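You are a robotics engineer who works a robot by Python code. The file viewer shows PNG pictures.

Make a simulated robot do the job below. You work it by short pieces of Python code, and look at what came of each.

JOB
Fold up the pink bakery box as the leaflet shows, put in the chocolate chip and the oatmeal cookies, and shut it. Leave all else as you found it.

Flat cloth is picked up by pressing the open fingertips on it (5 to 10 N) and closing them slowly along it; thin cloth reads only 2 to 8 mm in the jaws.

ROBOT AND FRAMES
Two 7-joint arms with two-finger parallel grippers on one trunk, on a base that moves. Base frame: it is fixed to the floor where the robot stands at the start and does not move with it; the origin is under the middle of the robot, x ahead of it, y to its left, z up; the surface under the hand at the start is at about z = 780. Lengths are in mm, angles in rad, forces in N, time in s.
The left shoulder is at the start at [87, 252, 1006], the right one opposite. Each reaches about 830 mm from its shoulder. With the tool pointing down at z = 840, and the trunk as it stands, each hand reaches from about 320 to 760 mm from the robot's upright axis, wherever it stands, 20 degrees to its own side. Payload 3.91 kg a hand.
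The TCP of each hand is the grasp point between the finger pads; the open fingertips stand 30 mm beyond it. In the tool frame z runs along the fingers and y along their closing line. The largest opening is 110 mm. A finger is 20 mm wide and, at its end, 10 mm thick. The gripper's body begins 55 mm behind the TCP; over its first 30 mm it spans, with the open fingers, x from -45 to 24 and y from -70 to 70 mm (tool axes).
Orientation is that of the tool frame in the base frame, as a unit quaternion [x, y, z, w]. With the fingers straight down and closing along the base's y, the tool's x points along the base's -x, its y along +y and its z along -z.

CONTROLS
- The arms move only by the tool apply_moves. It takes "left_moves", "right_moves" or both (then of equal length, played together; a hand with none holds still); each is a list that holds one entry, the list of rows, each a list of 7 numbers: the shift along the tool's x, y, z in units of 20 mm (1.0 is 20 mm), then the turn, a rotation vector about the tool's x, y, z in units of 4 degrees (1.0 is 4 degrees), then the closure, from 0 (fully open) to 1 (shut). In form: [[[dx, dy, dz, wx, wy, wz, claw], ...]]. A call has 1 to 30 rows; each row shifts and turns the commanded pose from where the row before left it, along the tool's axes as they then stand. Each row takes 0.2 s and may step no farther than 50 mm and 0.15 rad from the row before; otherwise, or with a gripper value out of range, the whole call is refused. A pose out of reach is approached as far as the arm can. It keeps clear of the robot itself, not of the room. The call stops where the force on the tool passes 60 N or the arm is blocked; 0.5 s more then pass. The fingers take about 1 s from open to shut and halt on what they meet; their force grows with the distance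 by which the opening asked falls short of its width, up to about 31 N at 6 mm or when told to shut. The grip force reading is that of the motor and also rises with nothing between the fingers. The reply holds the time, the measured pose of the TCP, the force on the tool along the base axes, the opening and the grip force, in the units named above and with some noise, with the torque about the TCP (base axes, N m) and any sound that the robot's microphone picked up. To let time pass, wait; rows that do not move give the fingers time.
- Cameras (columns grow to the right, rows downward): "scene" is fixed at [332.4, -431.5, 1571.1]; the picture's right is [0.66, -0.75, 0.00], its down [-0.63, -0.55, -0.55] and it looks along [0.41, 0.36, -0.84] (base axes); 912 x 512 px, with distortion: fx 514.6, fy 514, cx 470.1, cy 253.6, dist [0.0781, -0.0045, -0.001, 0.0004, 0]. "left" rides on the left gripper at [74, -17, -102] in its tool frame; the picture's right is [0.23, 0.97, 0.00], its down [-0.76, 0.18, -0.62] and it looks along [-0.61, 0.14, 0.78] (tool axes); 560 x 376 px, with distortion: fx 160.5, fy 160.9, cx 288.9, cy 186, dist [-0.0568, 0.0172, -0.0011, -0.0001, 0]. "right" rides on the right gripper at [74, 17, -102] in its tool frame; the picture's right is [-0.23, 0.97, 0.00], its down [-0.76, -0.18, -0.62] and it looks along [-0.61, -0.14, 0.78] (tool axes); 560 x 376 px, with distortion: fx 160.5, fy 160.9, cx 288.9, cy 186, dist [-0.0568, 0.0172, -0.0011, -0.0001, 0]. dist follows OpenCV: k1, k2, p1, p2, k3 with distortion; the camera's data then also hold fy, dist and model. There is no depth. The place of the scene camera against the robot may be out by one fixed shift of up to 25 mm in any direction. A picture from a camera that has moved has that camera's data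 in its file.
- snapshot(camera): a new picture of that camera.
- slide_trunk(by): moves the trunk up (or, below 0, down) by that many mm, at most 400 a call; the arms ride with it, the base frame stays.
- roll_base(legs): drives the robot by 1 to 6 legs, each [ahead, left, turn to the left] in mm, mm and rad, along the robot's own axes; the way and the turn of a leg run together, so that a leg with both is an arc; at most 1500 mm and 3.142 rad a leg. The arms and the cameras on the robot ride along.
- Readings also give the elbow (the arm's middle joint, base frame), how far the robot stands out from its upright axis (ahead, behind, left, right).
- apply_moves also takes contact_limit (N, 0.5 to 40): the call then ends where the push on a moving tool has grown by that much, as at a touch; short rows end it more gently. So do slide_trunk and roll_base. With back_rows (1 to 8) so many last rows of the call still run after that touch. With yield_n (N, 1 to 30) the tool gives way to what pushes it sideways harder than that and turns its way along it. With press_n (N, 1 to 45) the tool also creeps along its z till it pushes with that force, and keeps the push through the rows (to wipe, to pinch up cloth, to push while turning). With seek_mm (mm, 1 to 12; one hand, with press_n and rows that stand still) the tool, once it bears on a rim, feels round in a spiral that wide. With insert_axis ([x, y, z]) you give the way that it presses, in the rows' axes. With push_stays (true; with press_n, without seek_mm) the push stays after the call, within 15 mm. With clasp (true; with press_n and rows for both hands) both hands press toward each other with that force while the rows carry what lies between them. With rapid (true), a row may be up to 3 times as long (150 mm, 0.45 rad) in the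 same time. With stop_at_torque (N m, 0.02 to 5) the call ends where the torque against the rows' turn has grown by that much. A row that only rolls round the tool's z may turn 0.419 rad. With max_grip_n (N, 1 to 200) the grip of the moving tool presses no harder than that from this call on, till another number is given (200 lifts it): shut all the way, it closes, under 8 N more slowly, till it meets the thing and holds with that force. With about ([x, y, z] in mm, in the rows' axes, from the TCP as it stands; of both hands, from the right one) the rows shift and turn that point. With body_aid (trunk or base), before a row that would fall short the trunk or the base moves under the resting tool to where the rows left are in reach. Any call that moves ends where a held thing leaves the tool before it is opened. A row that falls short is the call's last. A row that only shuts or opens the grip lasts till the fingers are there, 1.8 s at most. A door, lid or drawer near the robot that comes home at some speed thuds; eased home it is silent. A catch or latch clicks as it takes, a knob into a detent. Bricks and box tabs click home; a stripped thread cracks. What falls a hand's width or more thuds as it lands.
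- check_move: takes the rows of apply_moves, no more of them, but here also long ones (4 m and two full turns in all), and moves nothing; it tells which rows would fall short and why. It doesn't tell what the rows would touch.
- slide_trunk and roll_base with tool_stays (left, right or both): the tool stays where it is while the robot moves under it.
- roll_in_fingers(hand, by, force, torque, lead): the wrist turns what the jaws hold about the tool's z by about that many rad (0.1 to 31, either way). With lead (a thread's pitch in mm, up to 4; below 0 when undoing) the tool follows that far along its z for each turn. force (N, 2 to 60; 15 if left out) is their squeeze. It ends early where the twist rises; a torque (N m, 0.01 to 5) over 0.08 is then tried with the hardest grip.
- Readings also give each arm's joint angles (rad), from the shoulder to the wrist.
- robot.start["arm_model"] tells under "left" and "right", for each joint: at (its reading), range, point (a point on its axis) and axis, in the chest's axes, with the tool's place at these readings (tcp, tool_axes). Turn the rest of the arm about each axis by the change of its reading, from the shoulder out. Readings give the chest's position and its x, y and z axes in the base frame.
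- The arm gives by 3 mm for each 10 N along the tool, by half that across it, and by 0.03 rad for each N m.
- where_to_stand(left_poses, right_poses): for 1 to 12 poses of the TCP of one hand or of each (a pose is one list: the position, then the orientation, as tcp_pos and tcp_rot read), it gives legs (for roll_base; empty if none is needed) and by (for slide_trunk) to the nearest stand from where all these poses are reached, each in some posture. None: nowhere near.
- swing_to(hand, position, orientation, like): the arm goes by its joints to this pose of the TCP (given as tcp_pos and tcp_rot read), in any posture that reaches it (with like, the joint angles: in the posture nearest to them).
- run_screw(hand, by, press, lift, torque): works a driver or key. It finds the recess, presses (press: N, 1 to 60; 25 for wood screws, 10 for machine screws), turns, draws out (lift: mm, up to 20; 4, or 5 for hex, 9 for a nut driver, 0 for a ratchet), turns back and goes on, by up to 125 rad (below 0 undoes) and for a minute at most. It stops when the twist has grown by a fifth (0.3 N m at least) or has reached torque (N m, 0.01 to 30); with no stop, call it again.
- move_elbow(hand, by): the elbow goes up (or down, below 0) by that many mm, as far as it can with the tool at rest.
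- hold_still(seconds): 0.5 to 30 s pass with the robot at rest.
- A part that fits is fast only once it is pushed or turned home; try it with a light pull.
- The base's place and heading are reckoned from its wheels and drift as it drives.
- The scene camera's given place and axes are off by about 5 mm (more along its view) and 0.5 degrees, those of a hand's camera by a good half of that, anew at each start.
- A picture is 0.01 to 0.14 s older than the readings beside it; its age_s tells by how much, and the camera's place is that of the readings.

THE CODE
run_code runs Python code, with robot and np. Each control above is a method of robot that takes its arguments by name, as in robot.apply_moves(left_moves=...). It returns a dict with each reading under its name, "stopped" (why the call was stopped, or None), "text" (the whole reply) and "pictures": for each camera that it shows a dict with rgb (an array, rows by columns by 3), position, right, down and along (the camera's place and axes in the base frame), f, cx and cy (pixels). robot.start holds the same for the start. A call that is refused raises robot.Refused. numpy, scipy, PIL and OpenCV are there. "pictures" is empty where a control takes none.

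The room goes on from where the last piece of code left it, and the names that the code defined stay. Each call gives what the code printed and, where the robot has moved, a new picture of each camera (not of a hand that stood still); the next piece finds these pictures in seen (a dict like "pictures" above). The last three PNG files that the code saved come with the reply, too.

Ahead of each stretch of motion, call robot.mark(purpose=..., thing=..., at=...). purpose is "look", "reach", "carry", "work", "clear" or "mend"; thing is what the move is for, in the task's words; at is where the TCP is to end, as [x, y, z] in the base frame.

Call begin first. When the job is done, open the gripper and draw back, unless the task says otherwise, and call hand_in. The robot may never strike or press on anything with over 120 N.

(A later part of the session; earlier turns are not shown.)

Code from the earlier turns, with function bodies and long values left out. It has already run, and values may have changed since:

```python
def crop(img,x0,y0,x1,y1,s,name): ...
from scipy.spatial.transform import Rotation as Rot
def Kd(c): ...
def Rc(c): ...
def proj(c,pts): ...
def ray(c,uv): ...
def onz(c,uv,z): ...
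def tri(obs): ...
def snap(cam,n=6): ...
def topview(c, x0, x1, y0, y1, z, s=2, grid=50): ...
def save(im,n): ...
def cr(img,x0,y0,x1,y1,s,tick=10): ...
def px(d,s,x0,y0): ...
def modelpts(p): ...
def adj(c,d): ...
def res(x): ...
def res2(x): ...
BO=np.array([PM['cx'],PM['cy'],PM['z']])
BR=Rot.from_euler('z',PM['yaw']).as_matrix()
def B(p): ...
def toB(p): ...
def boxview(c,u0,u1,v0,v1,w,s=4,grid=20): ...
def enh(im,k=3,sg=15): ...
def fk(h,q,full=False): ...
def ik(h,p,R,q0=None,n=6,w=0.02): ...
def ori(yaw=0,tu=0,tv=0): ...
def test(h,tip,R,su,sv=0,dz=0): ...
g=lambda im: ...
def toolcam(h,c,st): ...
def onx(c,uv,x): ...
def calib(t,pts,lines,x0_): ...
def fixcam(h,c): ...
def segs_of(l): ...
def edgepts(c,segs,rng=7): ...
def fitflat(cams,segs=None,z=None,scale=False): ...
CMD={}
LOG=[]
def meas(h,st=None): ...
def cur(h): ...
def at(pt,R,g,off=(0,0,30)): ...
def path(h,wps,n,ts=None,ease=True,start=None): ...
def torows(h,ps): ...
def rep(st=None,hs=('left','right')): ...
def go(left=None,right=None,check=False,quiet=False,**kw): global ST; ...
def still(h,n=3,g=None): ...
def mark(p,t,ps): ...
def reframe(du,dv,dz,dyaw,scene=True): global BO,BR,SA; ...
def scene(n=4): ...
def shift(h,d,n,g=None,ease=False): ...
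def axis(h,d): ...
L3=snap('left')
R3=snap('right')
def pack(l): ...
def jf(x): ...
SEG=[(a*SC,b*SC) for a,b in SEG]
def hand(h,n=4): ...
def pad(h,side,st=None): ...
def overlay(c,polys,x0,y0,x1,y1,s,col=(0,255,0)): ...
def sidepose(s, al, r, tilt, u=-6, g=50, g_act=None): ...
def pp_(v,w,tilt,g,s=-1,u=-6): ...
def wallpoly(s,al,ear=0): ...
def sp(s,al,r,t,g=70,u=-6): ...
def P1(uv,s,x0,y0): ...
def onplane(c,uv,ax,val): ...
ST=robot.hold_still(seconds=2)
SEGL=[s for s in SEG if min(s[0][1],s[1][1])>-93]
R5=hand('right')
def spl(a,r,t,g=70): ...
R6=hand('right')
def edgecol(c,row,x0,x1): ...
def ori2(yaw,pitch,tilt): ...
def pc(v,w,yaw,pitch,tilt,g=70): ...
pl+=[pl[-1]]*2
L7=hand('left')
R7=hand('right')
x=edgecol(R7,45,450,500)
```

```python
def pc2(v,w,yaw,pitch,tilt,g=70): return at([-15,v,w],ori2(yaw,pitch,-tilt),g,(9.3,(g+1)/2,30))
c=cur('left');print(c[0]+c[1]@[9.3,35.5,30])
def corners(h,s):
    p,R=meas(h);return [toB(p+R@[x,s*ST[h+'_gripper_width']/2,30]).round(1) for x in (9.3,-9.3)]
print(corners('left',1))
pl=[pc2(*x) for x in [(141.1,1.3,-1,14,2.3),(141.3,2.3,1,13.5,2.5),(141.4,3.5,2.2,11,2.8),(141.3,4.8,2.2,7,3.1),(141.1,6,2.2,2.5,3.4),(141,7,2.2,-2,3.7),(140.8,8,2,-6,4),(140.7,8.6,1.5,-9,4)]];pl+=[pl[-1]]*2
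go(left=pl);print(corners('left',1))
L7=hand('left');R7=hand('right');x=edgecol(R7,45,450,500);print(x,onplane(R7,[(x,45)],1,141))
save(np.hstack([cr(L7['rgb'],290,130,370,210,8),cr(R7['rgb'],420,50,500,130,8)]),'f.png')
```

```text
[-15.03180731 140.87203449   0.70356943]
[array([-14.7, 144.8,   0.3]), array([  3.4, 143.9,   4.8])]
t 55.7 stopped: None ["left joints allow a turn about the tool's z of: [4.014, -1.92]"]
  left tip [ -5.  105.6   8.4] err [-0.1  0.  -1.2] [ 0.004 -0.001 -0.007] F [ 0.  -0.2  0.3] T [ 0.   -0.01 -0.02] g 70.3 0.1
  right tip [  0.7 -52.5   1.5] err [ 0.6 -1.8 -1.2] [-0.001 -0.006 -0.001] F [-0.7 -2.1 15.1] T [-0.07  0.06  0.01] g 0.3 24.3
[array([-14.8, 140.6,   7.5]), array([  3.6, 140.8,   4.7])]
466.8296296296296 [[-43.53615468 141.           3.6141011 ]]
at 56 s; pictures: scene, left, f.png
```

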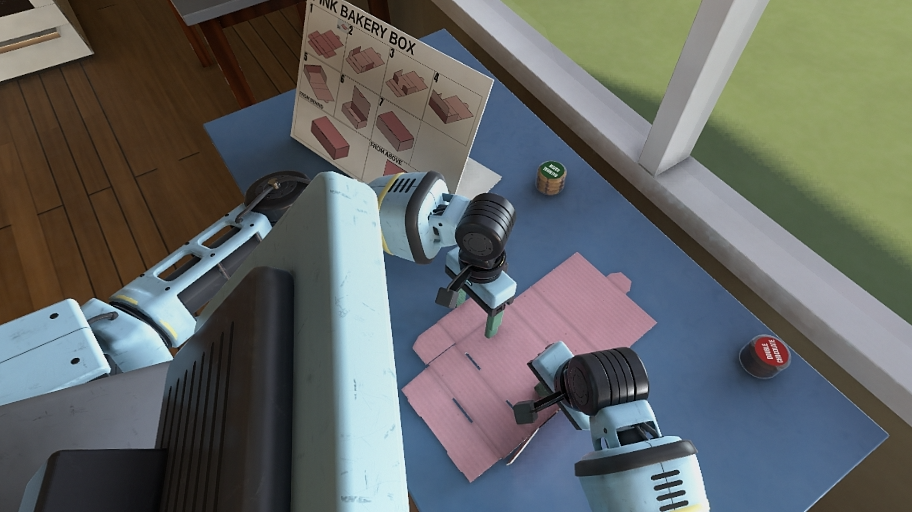

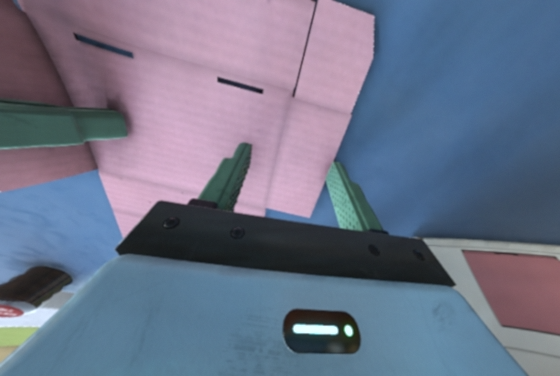

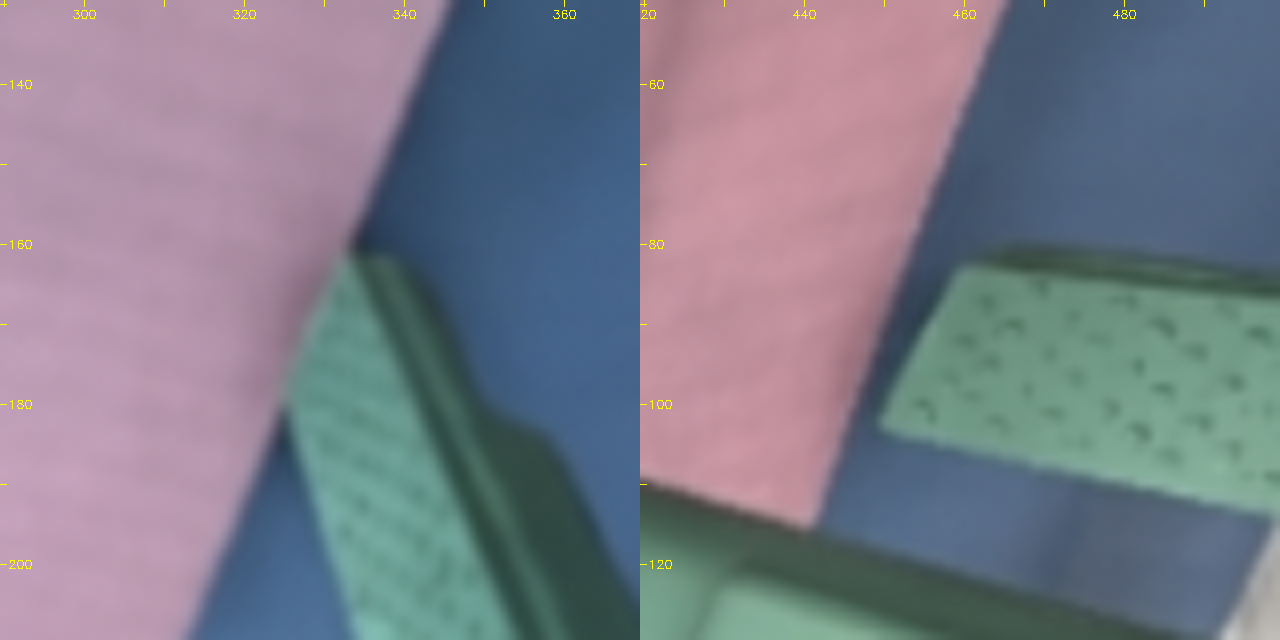

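```python
save(np.hstack([cr(R7['rgb'],435,70,475,115,18),cr(R5['rgb'],435,70,475,115,18)]),'f.png')
for row in (83,93,103):
    x=edgecol(R7,row,435,int(460-(row-83)*.5)-1);print(row,x,onplane(R7,[(x,row)],1,141.5))
print(onplane(R7,[P1((318,266),8,420,50),P1((240,430),8,420,50)],1,138.1))
save(np.hstack([cr(L3['rgb'],140,90,180,130,18),cr(R3['rgb'],475,90,525,140,18)[:720]]),'g.png')
for s_ in LOG[4:]: print(s_['clock'],s_['chest position'],s_['chest axes'][0])
```

```text
83 452.1212121212121 [[-13.84867875 141.5          3.12730341]]
93 448.4070796460177 [[ -4.52635524 141.5          2.98962528]]
103 444.89325842696627 [[  5.50841893 141.5          2.97255045]]
[[-14.80082815 138.1         11.18204074]
 [  4.24975982 138.1          9.43168004]]
14.0 [145.1, -209.7, 1017.2] [0.8048, -0.1312, -0.5789]
16.9 [145.2, -209.6, 1017.2] [0.8047, -0.1312, -0.579]
20.0 [144.7, -210.1, 1017.2] [0.805, -0.131, -0.5786]
21.5 [145.0, -210.1, 1017.2] [0.8048, -0.131, -0.5789]
23.9 [145.1, -209.7, 1017.2] [0.8048, -0.1311, -0.5789]
27.1 [143.2, -210.3, 1017.9] [0.8052, -0.1313, -0.5783]
28.2 [143.2, -210.2, 1017.9] [0.8052, -0.1313, -0.5783]
29.6 [143.3, -210.2, 1017.9] [0.8052, -0.1314, -0.5783]
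31.1 [143.4, -210.4, 1017.4] [0.8049, -0.1311, -0.5787]
34.8 [143.4, -210.3, 1017.5] [0.8049, -0.1313, -0.5787]
38.2 [144.3, -208.9, 1018.3] [0.8047, -0.1312, -0.579]
39.4 [144.7, -210.1, 1018.3] [0.8054, -0.1314, -0.578]
41.3 [143.4, -209.0, 1017.7] [0.8055, -0.1316, -0.5778]
43.8 [143.8, -210.4, 1017.7] [0.8051, -0.1312, -0.5784]
45.7 [143.6, -209.9, 1017.7] [0.8053, -0.1314, -0.5782]
47.2 [144.0, -210.0, 1017.6] [0.805, -0.1315, -0.5785]
49.4 [143.9, -210.4, 1017.7] [0.8051, -0.1312, -0.5785]
51.7 [143.7, -209.9, 1017.3] [0.8051, -0.1313, -0.5785]
53.6 [144.0, -210.0, 1017.2] [0.8048, -0.1314, -0.5788]
55.7 [143.8, -210.4, 1018.2] [0.8054, -0.1313, -0.578]
at 56 s; pictures: f.png, g.png
```

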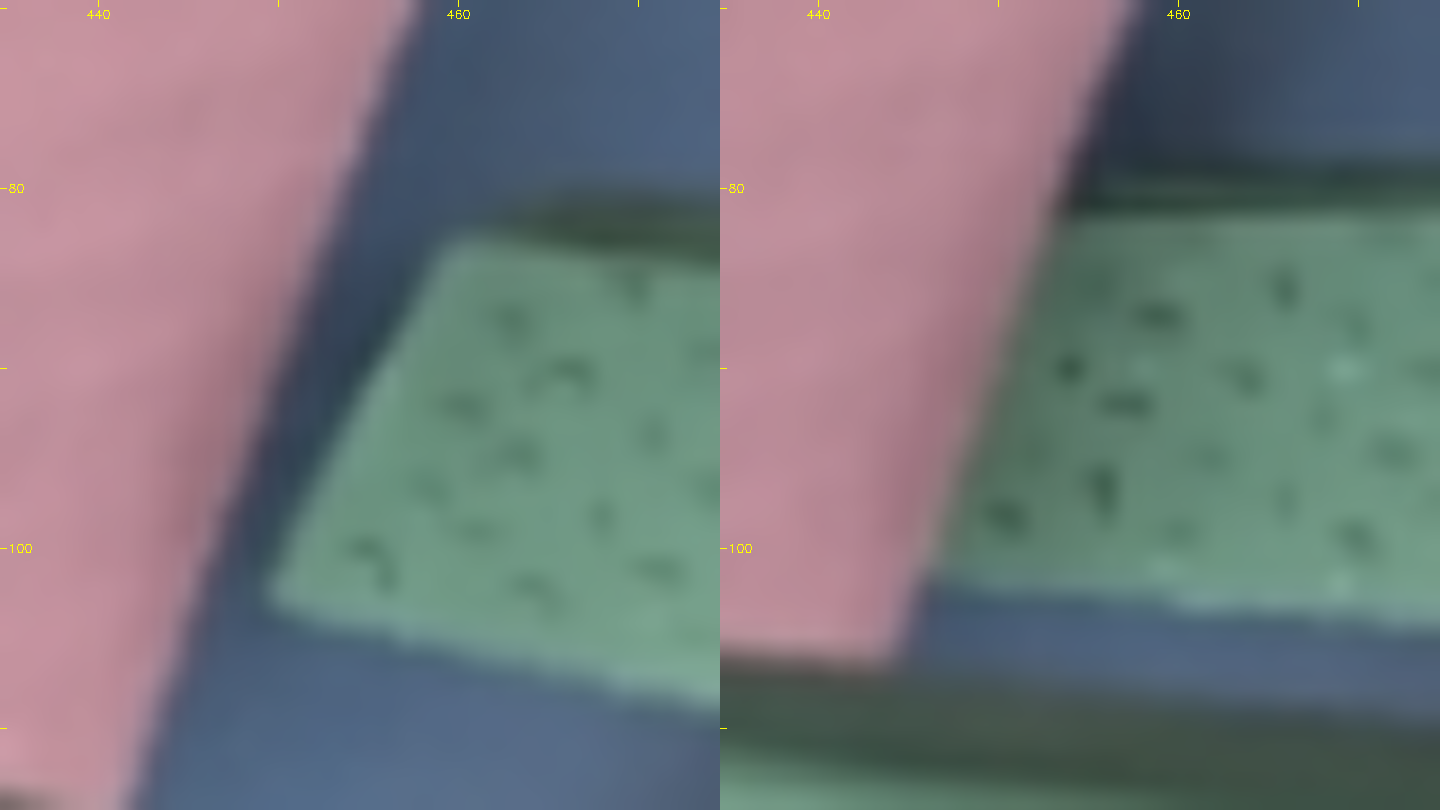

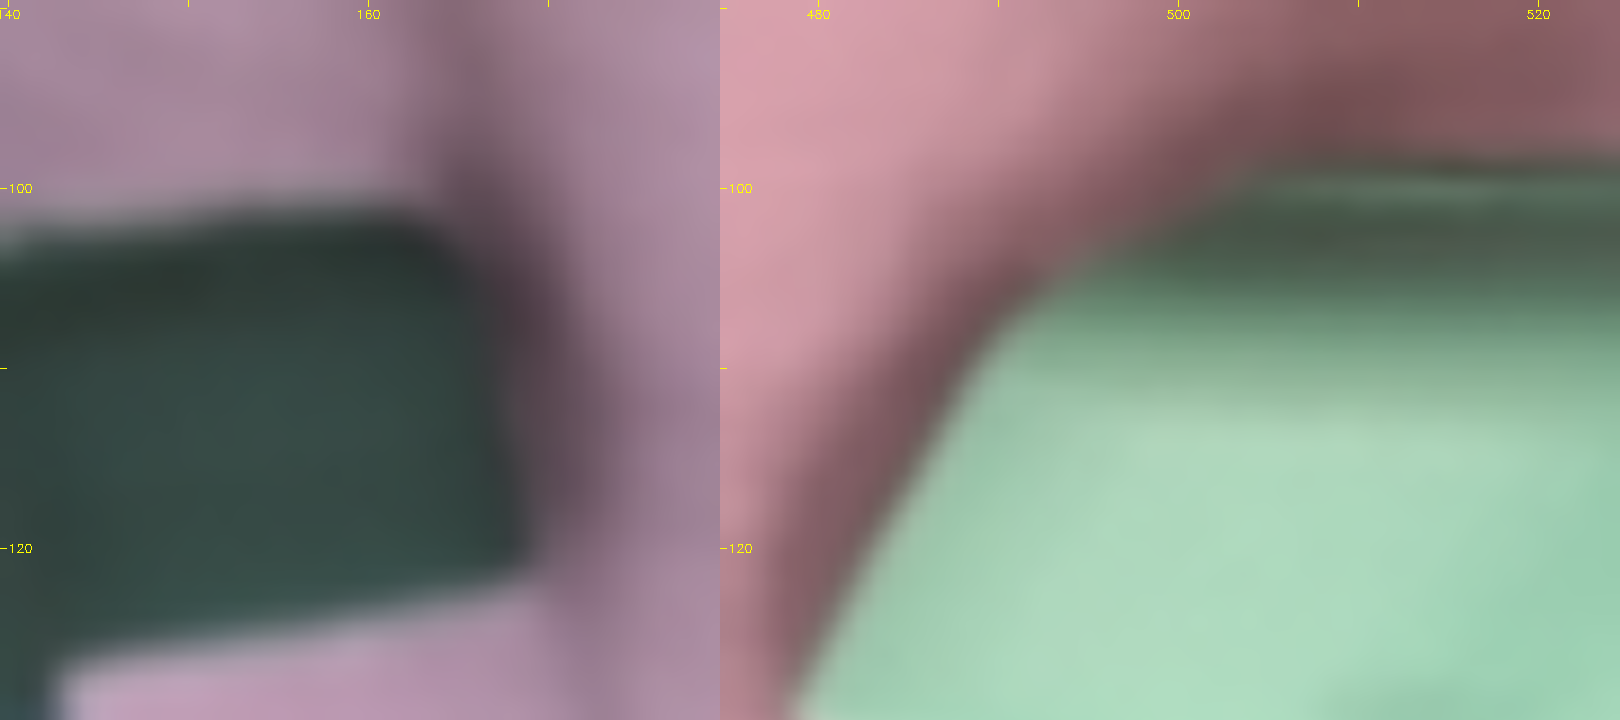

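```python
pl=path('left',[pp_(145,2,3,70,s=1)],3)+[pp_(v,w,t,70,s=1) for v,w,t in [(145,-1,2.4),(143.8,-1.8,2.3),(142.3,-1.9,2.4),(141.6,-3.5,3),(141.4,-5.5,3.8),(141.3,-7,4.3),(141.2,-7,4.3),(141.2,-7,4.3)]]
mark('mend','pink bakery box: catch the left side wall edge again',pl)
go(left=pl);print(corners('left',1))
pl=[pp_(v,w,t,70,s=1) for v,w,t in [(141.1,-5,3.7),(141,-3,3),(141,-1.2,2.5),(141,0.4,2.4),(141,2,2.4),(140.9,3.8,2.4)]]
mark('work','pink bakery box: fold up the left side wall',pl)
go(left=pl);print(corners('left',1))
R7=hand('right',2);x=edgecol(R7,45,450,500);print(x,onplane(R7,[(x,45)],1,141.3))
```

```text
t 58.0 stopped: None ["left joints allow a turn about the tool's z of: [4.014, -1.92]"]
  left tip [ -4.9 108.4   1. ] err [0.9 1.8 5.4] [ 0.027 -0.006 -0.002] F [-0.   6.2 12.8] T [ 0.74  0.06 -0.02] g 71.3 2.2
  right tip [  0.7 -52.4   1.6] err [ 0.6 -1.7 -1.1] [-0.001 -0.006 -0.001] F [-0.2 -2.6 14. ] T [-0.05  0.    0.01] g 0.3 23.9
[array([-14.1, 144. ,  -0.7]), array([  4.5, 144. ,  -0.6])]
t 59.7 stopped: None ["left joints allow a turn about the tool's z of: [4.014, -1.92]"]
  left tip [ -4.5 108.1   3.1] err [ 1.6  2.3 -2.2] [0.012 0.002 0.   ] F [-0.6  4.5 -0.7] T [ 0.16 -0.   -0.01] g 71.2 2.6
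  right tip [  2.3 -50.7   1.9] err [ 2.2 -0.  -0.8] [-0.001 -0.006 -0.001] F [-0.6 -3.1 14. ] T [-0.09  0.04  0.  ] g 0.3 24.2
[array([-13.8, 143.7,   2. ]), array([  4.8, 143.7,   2. ])]
471.4117161716172 [[-42.77925254 141.3          6.793744  ]]
at 60 s; pictures: scene, left
```

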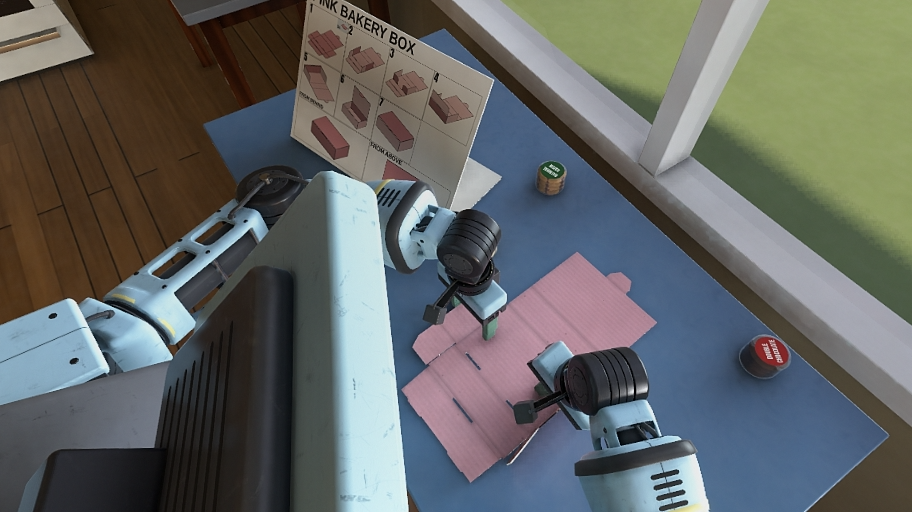

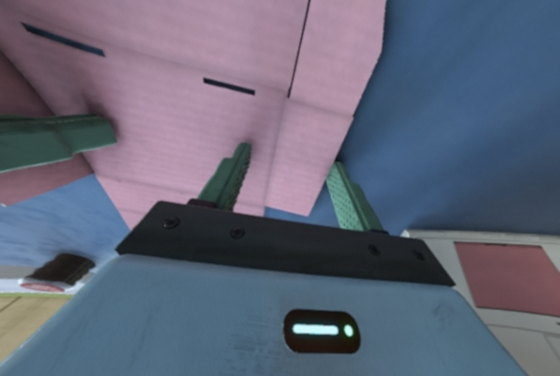

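```python
def Fb(h): return np.array(ST[h+'_force'])@BR
r=48.95;al=3.3
mark('work','pink bakery box: fold up the left side wall',[spl(45,47,12)])
while al<44:
    d=2.6 if al<20 else 3.2
    pl=[]
    for k in range(2):
        al+=d;a=np.radians(al);pl.append(pp_(92+r*np.cos(a),1+r*np.sin(a),2.4+max(0,al-18)*0.35,70,s=1))
    go(left=pl,quiet=True);F=Fb('left');fr=F[1]*np.cos(a)+F[2]*np.sin(a);p=pad('left',1)
    print(round(al,1),round(r,2),F.round(1),round(fr,1),ST['left_grasp_force'],p.round(1),round(np.hypot(p[1]-92,p[2]+1),1))
    if fr<1.2: break
    r+=np.clip((fr-4.7)*0.3,-.7,.7)
L7=hand('left');R7=hand('right')
save(np.hstack([cr(L7['rgb'],270,110,390,230,6),cr(R7['rgb'],400,30,520,150,6)]),'f.png')
```

```text
8.5 48.95 [0.4 0.6 0.4] 0.6 0.1 [ -5.8 140.1   7.8] 48.9
at 60 s; pictures: scene, left, f.png
```

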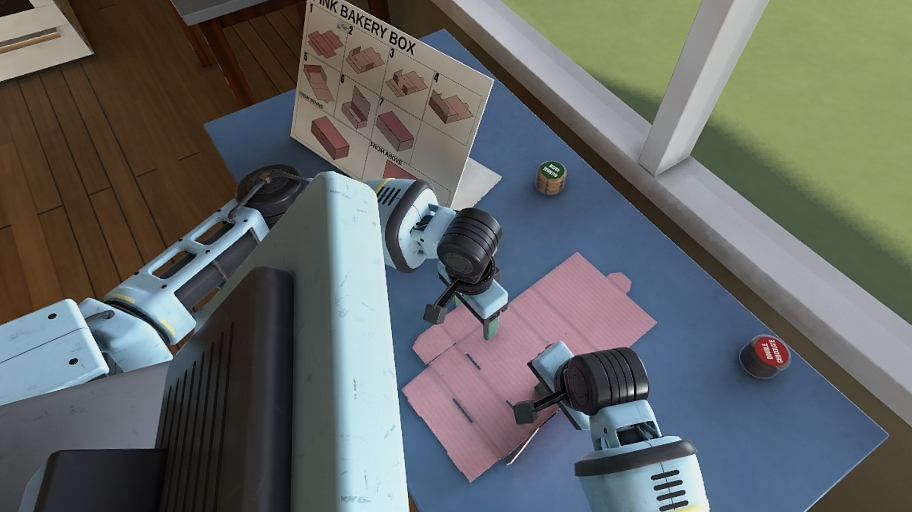

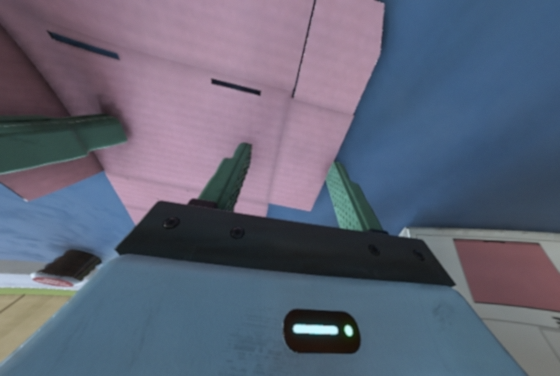

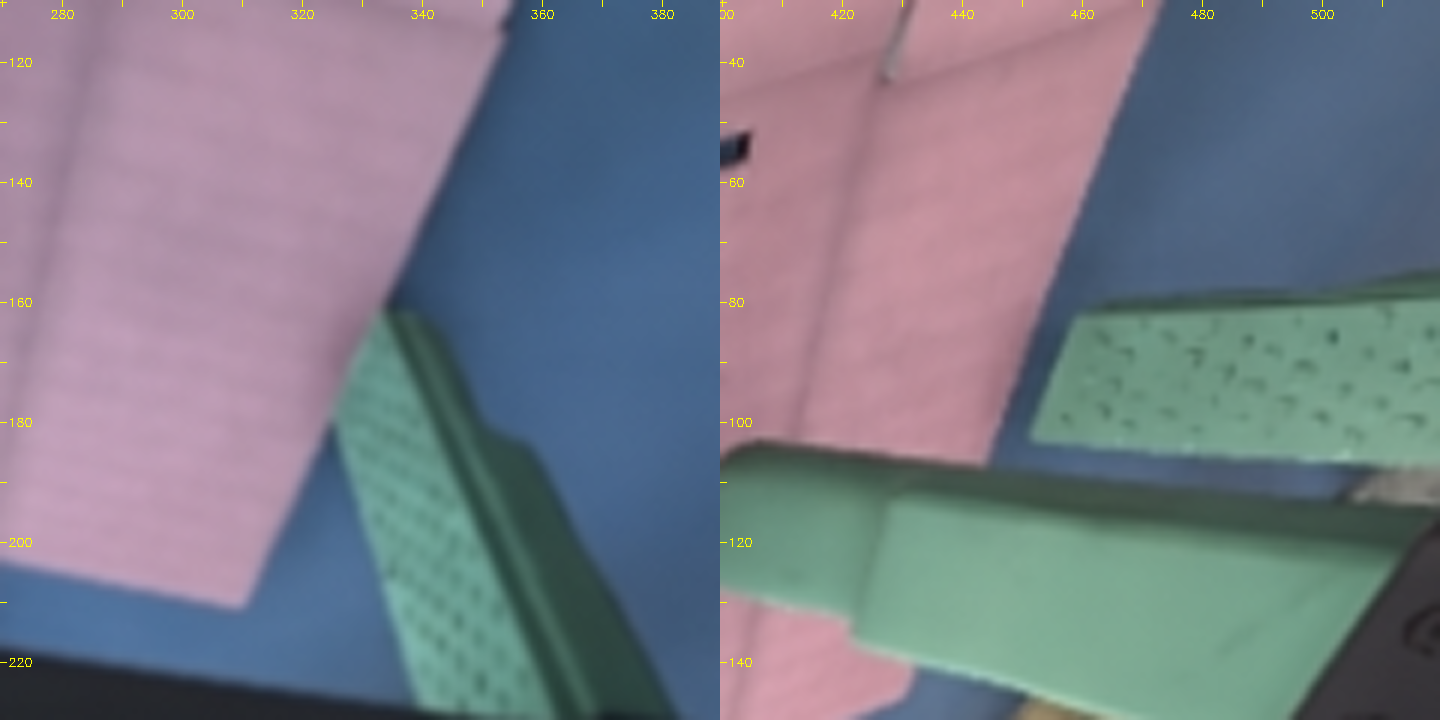

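```python
CMD['right']=(meas('right')[0]+[0,0,-4.5],meas('right')[1])
c=cur('right')
pr=[(c[0]+[0,0,5],c[1],0),(c[0]+[0,0,13],c[1],0)]
pr+=path('right',[at([0,-58,66],ori(0,0,12),10),at([0,-98,70],ori(0,0,3),34),at([0,-98,35],ori(0,0,0),34),at([0,-93,3],ori(0,0,0),26)],14,start=pr[-1])
pl=path('left',[pp_(154,4,20,60,s=1,u=35)],16)
mark('mend','pink bakery box: take the right side wall to tip the blank',pr)
go(pl,pr)
R7=hand('right');save(overlay(R7,wallpoly(-1,80),180,0,380,230,4),'f.png');fitflat([scene()],SEGL)
```

```text
t 64.7 stopped: None ["left joints allow a turn about the tool's z of: [3.84, -2.094]", "right joints allow a turn about the tool's z of: [1.92, -4.189]"]
  left tip [ 35.2 126.8  13.3] err [ 0.3  1.2 -1. ] [ 0.008 -0.001 -0.004] F [-0.2  0.2 -0.1] T [ 0.   -0.03  0.01] g 61.3 0.1
  right tip [ -2.4 -92.6   1.1] err [-2.3  0.5 -1.9] [-0.004  0.004 -0.006] F [-0.  -0.6  2.5] T [ 0.04 -0.01  0.05] g 26.7 0.1
n [139] du dv dz dyaw sc off [ 0.6332 -0.3517  0.0696 -0.0042 -0.      0.1898] rms 0.37
at 65 s; pictures: scene, right, left, f.png
```

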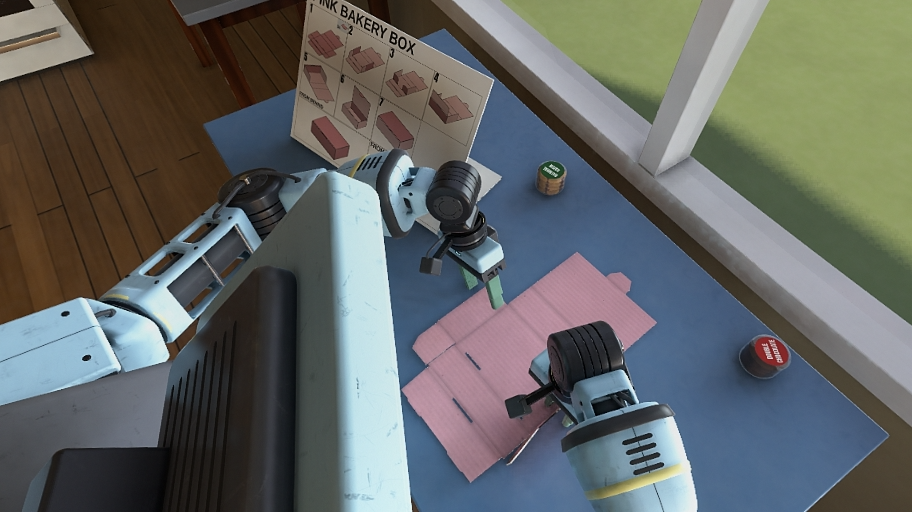

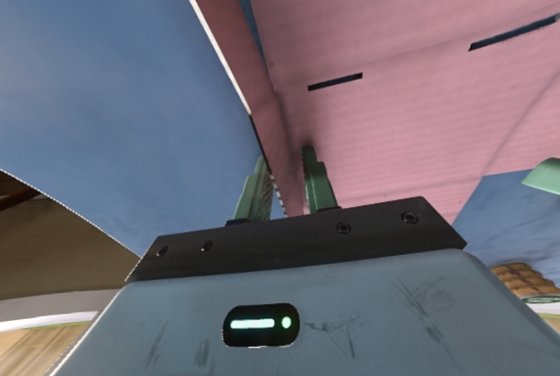

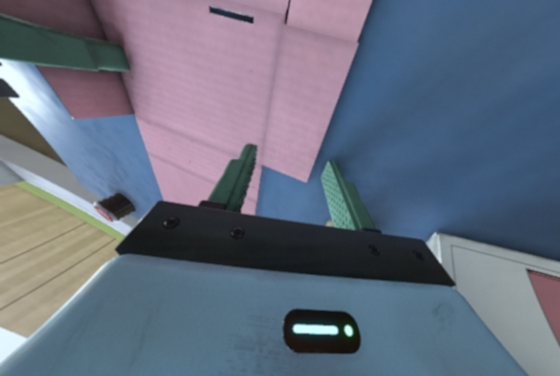

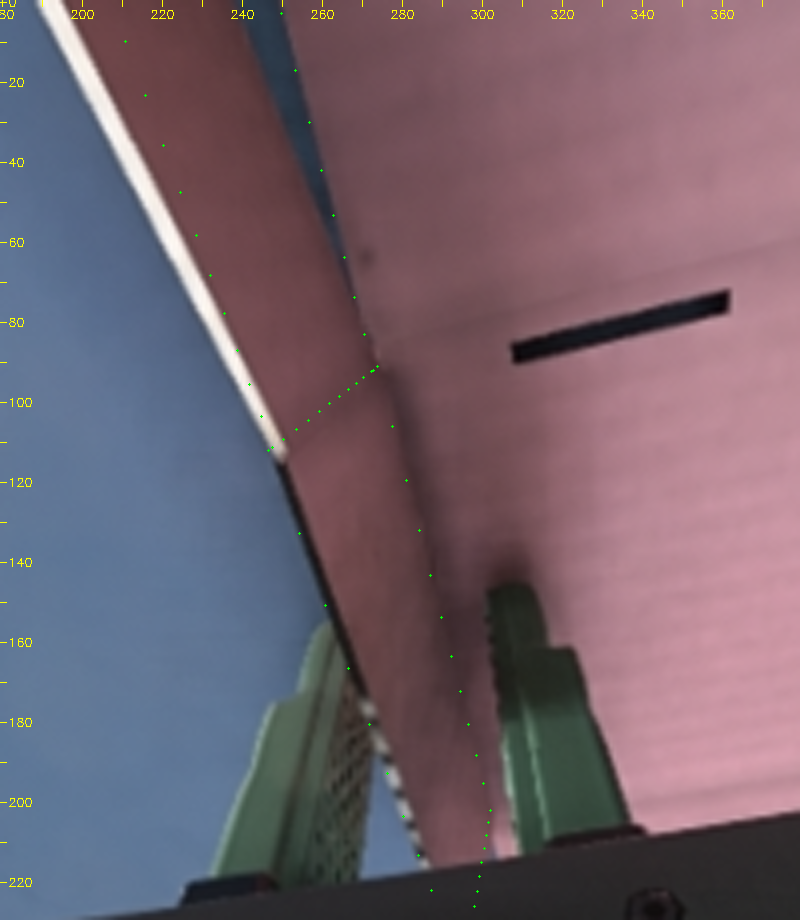

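```python
CMD['right']=(CMD['right'][0]+BR@[-2,0.5,-2.5],CMD['right'][1])
def turn(c,piv,rv,d=(0,0,0),g=None):
    Q=Rot.from_rotvec(np.radians(rv)).as_matrix();piv=np.array(piv,float)
    return (piv+Q@(c[0]-piv)+np.array(d,float),Q@c[1],c[2] if g is None else g)
c=cur('right');GW=(c[0]+[0,1.5,1.5],c[1],0)
pr=[(c[0]+[0,.5,1.5],c[1],20),(GW[0],c[1],10),GW,GW,GW]
pr+=[turn(GW,[-58,0,-1],[0,-a,0]) for a in (1,2.7,4.5,6,7)]
mark('work','pink bakery box: tip the blank',pr)
go(right=pr,max_grip_n=18)
L7=hand('left');R7=hand('right')
def rotp(polys,piv,rv):
    Q=Rot.from_rotvec(np.radians(rv)).as_matrix();return [[np.array(piv)+Q@(np.array(p)-piv) for p in l] for l in polys]
W=rotp(wallpoly(1,0),[-58,0,-1],[0,-7,0])
save(np.hstack([overlay(L7,W,230,20,400,220,4),overlay(R7,W,390,20,560,220,4)]),'f.png')
```

```text
t 67.4 stopped: None ["right joints allow a turn about the tool's z of: [1.92, -4.189]"]
  left tip [ 35.5 127.2  13.2] err [ 0.6  1.6 -1.1] [ 0.008  0.001 -0.004] F [0.7 0.7 1.1] T [0.01 0.   0.  ] g 61.3 0.1
  right tip [ -3.6 -90.8   9.6] err [-0.4  0.4  0.8] [-0.007  0.013 -0.006] F [-0.2  0.4  2.7] T [0.02 0.38 0.  ] g 1.5 18.2
at 67 s; pictures: scene, right, f.png
```

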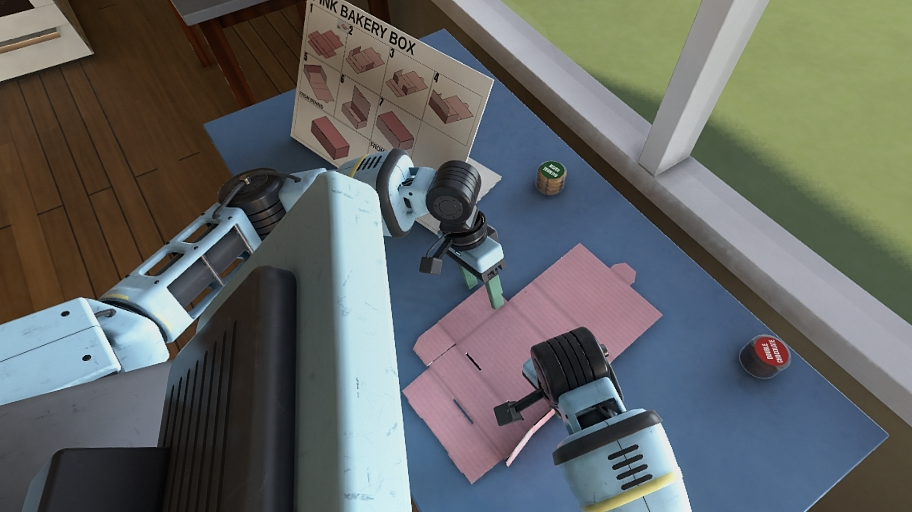

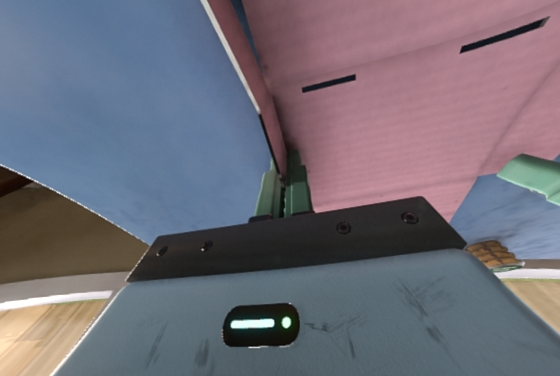

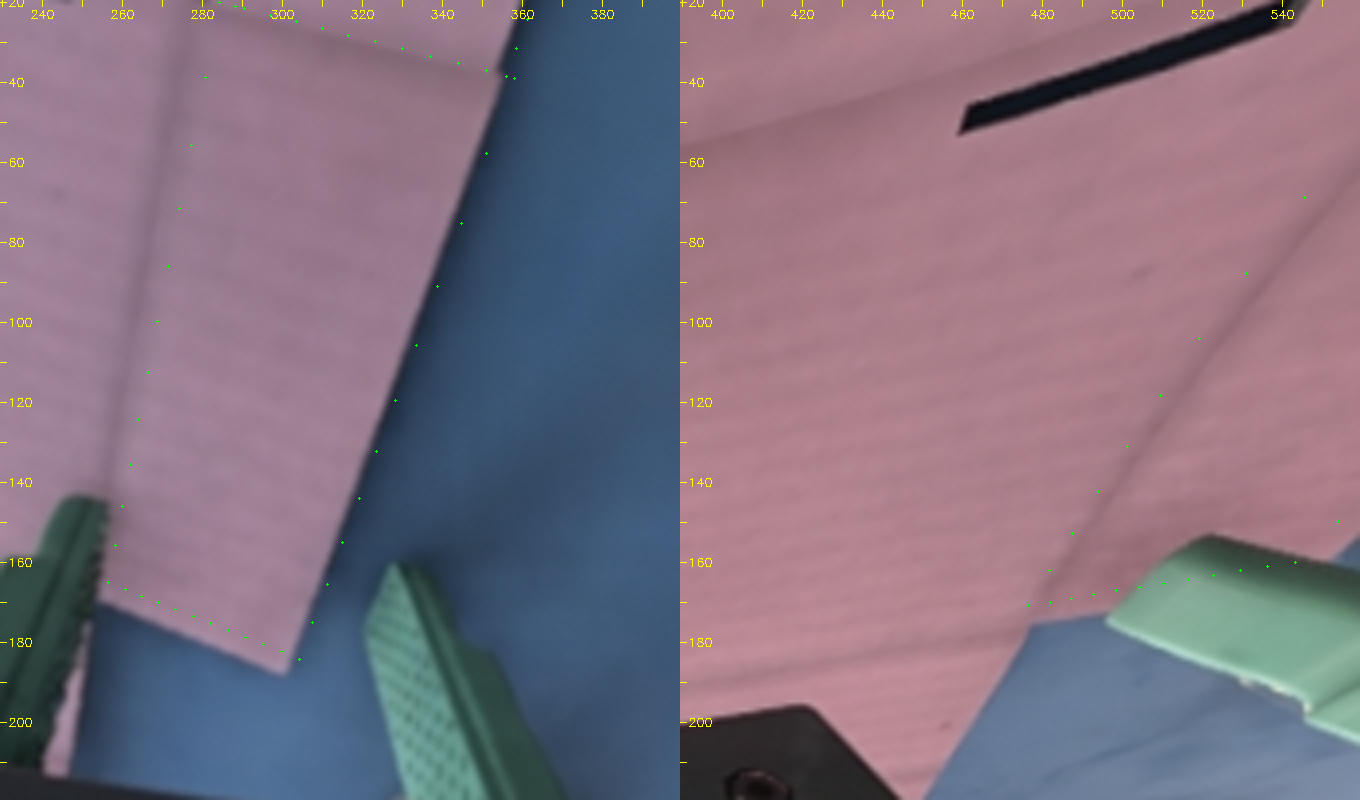

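```python
p,e=tri([(L7,P1((100,602),4,230,20)),(R7,P1((353,627),4,390,20))]);q=toB(p);print(q,e)
print(onplane(L7,[P1((287,675),4,230,20)],2,q[2]),onplane(L7,[P1((287,675),4,230,20)],0,q[0]+1))
print(onplane(L7,[P1((503,72),4,230,20)],2,1.5))
print(corners('left',1))
```

```text
[60.08500378 90.4970753  16.89944375] [np.float64(0.07788582628187667), np.float64(0.07788582628181433)]
[[ 59.23874094 140.51312881  16.89944375]] [[ 61.08500378 140.35177402  14.41059245]]
[[-54.04362573 139.74255611   1.5       ]]
[array([ 26.3, 156.1,   3. ]), array([ 44.9, 156.1,   2.9])]
at 67 s; pictures: none, as the robot has not moved
```

```python
CMD['left']=meas('left')
HV=88.7
def lp(al,r,t,g=60,zc=20.5,u=35):
    a=np.radians(al);return at([u,HV+r*np.cos(a),r*np.sin(a)],ori(0,0,-t),g,(0,(g+1)/2,zc))
pl=path('left',[pp_(135,3,20,60,s=1,u=35)],5)
mark('reach','pink bakery box: left side wall',pl)
go(left=pl)
pl=[lp(*x) for x in [(15,50.8,20),(17.5,50.4,20),(21,50,20),(25,49.7,20),(30,49.5,20.5),(36,49.3,21),(42,49,21.5),(48,49,22)]]
pr=[turn(GW,[-58,0,-1],[0,-a,0],(0,0,d)) for a,d in ((6,0),(4.5,0),(2.7,0),(1,0),(0,-1),(0,-2.5),(0,-4),(0,-4.5))]
mark('work','pink bakery box: fold up the left side wall',pl)
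go(pl,pr)
```

```text
t 69.0 stopped: None ["left joints allow a turn about the tool's z of: [3.84, -2.094]"]
  left tip [ 35.2 108.5  13.6] err [0.  2.  0.3] [ 0.007 -0.006 -0.001] F [1.7 6.9 0.3] T [ 0.23 -0.03 -0.07] g 60.0 2.6
  right tip [ -2.7 -93.2   9.9] err [ 0.6 -1.7  1.2] [-0.013  0.019 -0.007] F [-0.3 -5.8  3.2] T [-0.21  0.45  0.04] g 1.5 18.6
t 71.0 stopped: None ["left joints allow a turn about the tool's z of: [3.84, -1.92]", "right joints allow a turn about the tool's z of: [1.92, -4.189]"]
  left tip [34.8 87.8 39.9] err [-0.4 -1.8  0.8] [ 0.001 -0.005  0.002] F [1.5 2.7 0.3] T [ 0.07 -0.03 -0.03] g 59.5 0.1
  right tip [ -1.1 -93.8   1. ] err [ 1.  -2.5  3.5] [-0.01   0.001 -0.004] F [-0.8 -5.1  6.7] T [-0.15  0.13  0.02] g 1.5 18.9
at 71 s; pictures: scene, right, left
```

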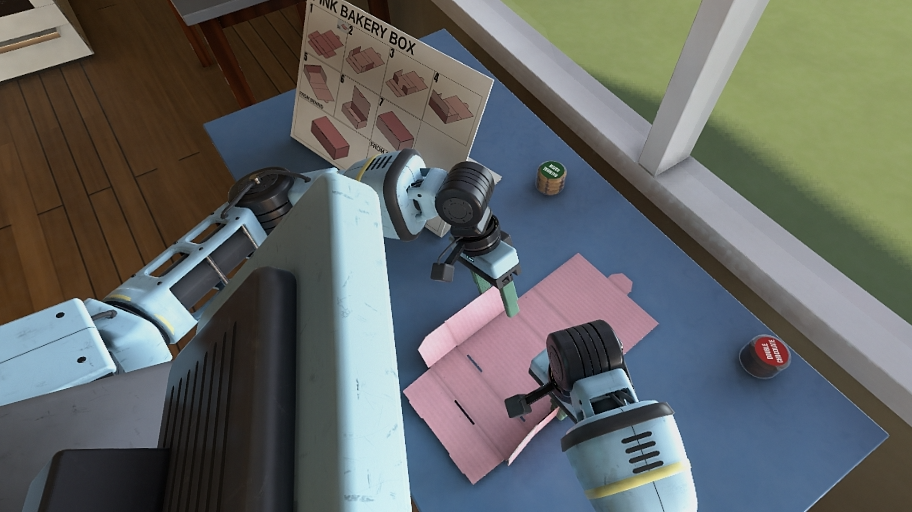

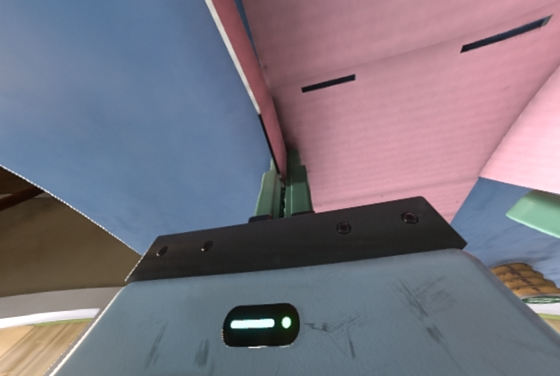

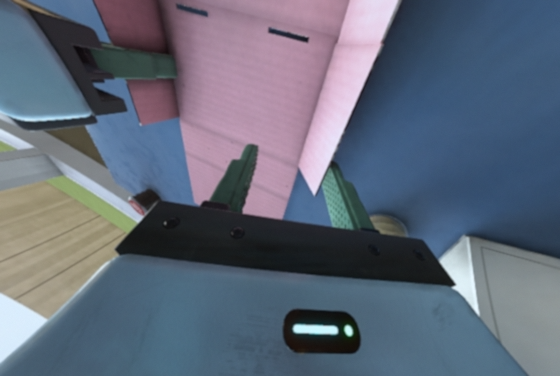

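```python
def spl(a,r,t,g=45,u=35):
    p,R,g=sp(1,a,r,t,g,u=u);return p+[0,-0.8,-0.5],R,g
pl=[spl(*x) for x in [(56,42,22,57,35),(68,42,23,53,33),(82,42,24,49,30),(98,42.5,24,45,26),(114,43,24,45,23),(128,43,23,45,20),(136,43,22,45,20)]]
mark('work','pink bakery box: crease the left side wall',pl)
go(left=pl)
pl=[spl(a,r,t,45,20) for a,r,t in [(141,43,21.5),(146,43.5,21),(150,44,20),(154,44,19),(158,44,18),(161,44,18)]]
go(left=pl,contact_limit=7);print(pad('left',1))
ST=robot.hold_still(seconds=4);rep()
Rk=hand('right');Lk=hand('left')
pl=[spl(a,r,t,45,20) for a,r,t in [(140,44,21),(122,44,22),(102,44,23),(84,44,24),(72,44,25),(66,44,25)]]
go(left=pl);print(pad('left',1))
R5=hand('right');L5=hand('left');save(np.hstack([overlay(L5,wallpoly(1,90),200,0,400,230,4),overlay(R5,wallpoly(1,90),360,0,560,230,4)]),'f.png');save(np.hstack([Lk['rgb'],Rk['rgb']]),'g.png')
SEGM=[s for s in SEG if max(abs(s[0][1]),abs(s[1][1]))<93];fitflat([scene()],SEGM)
```

```text
t 72.9 stopped: None ["left joints allow a turn about the tool's z of: [4.014, -1.92]"]
  left tip [20.  36.6 37.7] err [-0.1 -0.6  0.4] [-0.002 -0.003  0.004] F [ 0.6  0.8 -0.2] T [ 0.03  0.02 -0.01] g 45.3 0.3
  right tip [ -1.9 -92.7   0.6] err [ 0.1 -1.5  3.1] [-0.006  0.002  0.   ] F [-0.6 -2.   7.6] T [-0.04  0.08  0.07] g 1.5 18.6
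t 74.4 stopped: stopped in row 5 (left hand): the force on the tool changed by as much as was asked; the commanded pose now lies on the row's line, as far along as the tool got ["left joints allow a turn about the tool's z of: [4.014, -1.92]", "stopped in row 5 (left hand): the force on the tool changed by as much as was asked; the commanded pose now lies on the row's line, as far along as the tool got"]
  left tip [20.9 29.4 30.9] err [0. 0. 0.] [0. 0. 0.] F [1.6 1.4 1.7] T [ 0.06 -0.04  0.04] g 45.2 0.2
  right tip [ -0.  -92.8   0.7] err [ 2.  -1.6  3.2] [-0.006  0.002  0.   ] F [-0.8 -1.7  0. ] T [-0.05 -0.08  0.04] g 1.5 18.5
[20.92641058 50.71698084 23.52714373]
t 78.5 stopped: None []
  left tip [20.8 29.4 30.8] err [-0.1 -0.  -0.1] [ 0.    -0.    -0.002] F [1.1 0.8 1.2] T [ 0.09 -0.07  0.  ] g 45.2 0.7
  right tip [ -0.1 -92.7   0.7] err [ 1.9 -1.5  3.2] [-0.006  0.002  0.   ] F [-1.3 -1.4 -0.4] T [-0.06 -0.09  0.07] g 1.5 19.0
t 80.0 stopped: None ["left joints allow a turn about the tool's z of: [3.84, -1.92]"]
  left tip [19.7 87.7 49.5] err [-0.3  1.1  0.8] [-0.    -0.002 -0.003] F [ 0.3 -0.1  0.4] T [-0.01  0.01  0.03] g 45.0 0.0
  right tip [ -1.6 -93.    2. ] err [ 0.5 -1.8  4.5] [-0.006  0.001 -0.002] F [ 0.4 -0.   3.1] T [-0.01 -0.01  0.03] g 1.5 19.1
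[ 19.83808101 108.04722147  39.98453659]
n [103] du dv dz dyaw sc off [ 2.0216 -3.361  -0.9667  0.0004 -0.      0.4443] rms 0.2
at 80 s; pictures: scene, left, f.png, g.png
```

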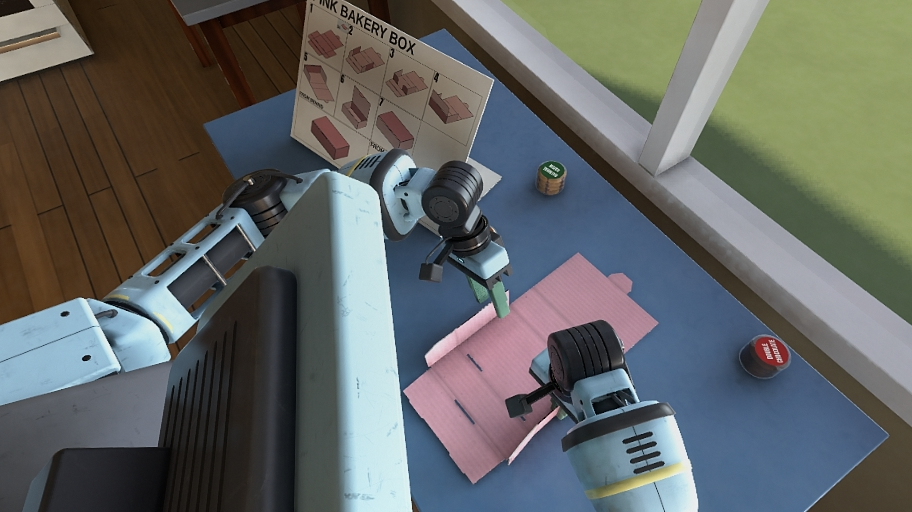

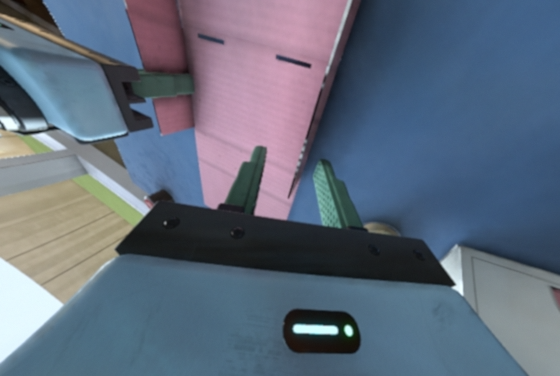

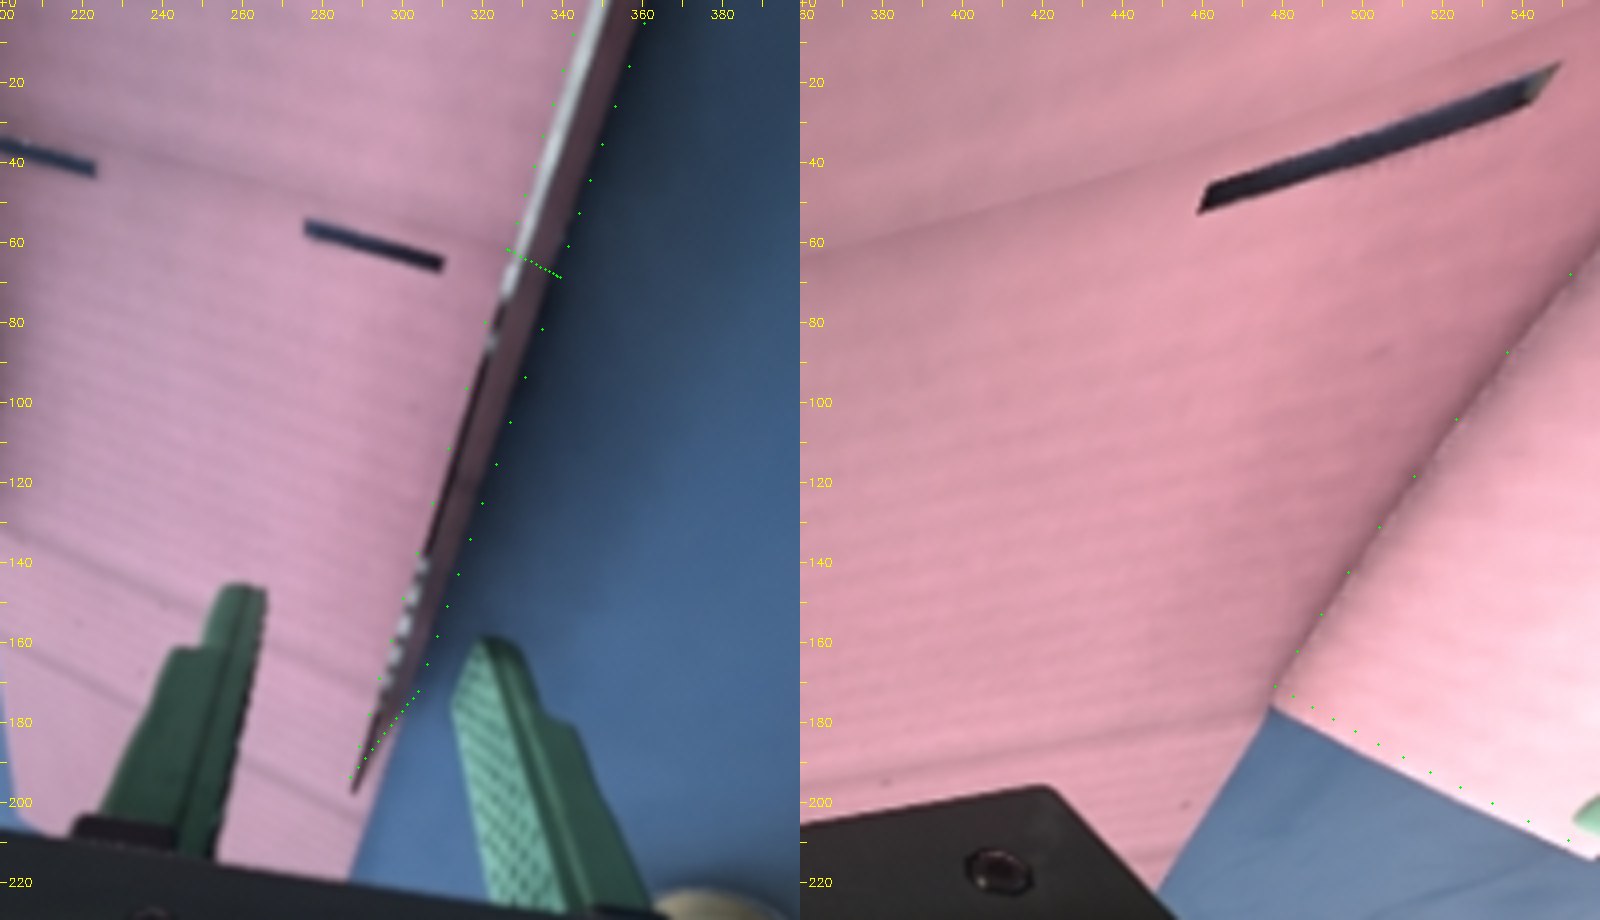

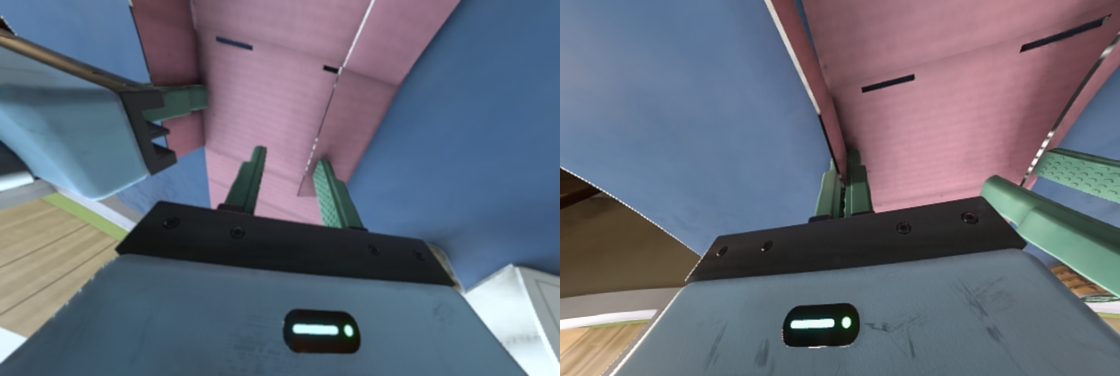

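```python
x=fitflat([scene()],SEGM,z=BO[2]);reframe(x[0]+.5,x[1]+.7,0,x[3],scene=False)
CMD['left']=meas('left')
def earpose(s,e,r,g,w=6.5):
    a=np.radians(e);cu=-54-r*np.cos(a);cv=90.5-r*np.sin(a)
    vp=cv+15 if e<=90 else cv
    return at([cu-10,s*vp,w],ori(0,0,0),g,(0,-s*g/2,30))
e0=earpose(1,-12,45,55)
pl=path('left',[at([5,98,70],ori(0,0,-19),47),(e0[0]+[28,0,60],ori(0,0,-5),55),(e0[0]+[3,0,26],e0[1],55),e0],12)
pe=[earpose(1,*x) for x in [(-3,45,55),(12,45,55),(30,45,55),(50,45,55),(70,46,55),(89,48,55),(105,37,52),(118,41,46),(129,45,39),(137,45,34)]]
go(left=pl+pe,check=True)
mark('reach','pink bakery box: left ear',pl);go(left=pl)
mark('work','pink bakery box: fold the left ear in',pe);go(left=pe)
```

```text
n [103] du dv dz dyaw sc off [ 1.6568 -3.5786 -0.      0.0005 -0.      0.2863] rms 0.2
every row is in reach
t 82.9 stopped: None ["left joints allow a turn about the tool's z of: [4.363, -1.571]"]
  left tip [-109.6  141.7    4.6] err [-1.7 -0.7 -1.9] [ 0.    -0.006  0.006] F [-0.5  0.1  0.4] T [-0.    0.02 -0.01] g 54.9 0.2
  right tip [ -3.9 -90.2   2. ] err [ 0.4 -1.9  4.5] [-0.006  0.002 -0.002] F [-0.1 -0.   2.9] T [ 0.01 -0.06  0.05] g 1.5 18.7
t 85.2 stopped: None ["left joints allow a turn about the tool's z of: [4.189, -1.745]"]
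  left tip [-32.4  76.    6.4] err [-1.1 -0.7 -0.1] [-0.002  0.006 -0.   ] F [-0.2 -0.5 -1. ] T [-0.01  0.04  0.01] g 34.0 0.0
  right tip [ -2.8 -90.9   1.8] err [ 1.3 -2.5  4.3] [-0.01  -0.005 -0.01 ] F [ 1.1 -1.3  2.7] T [-0.03 -0.21 -0.2 ] g 1.5 19.2
at 85 s; pictures: scene, left
```

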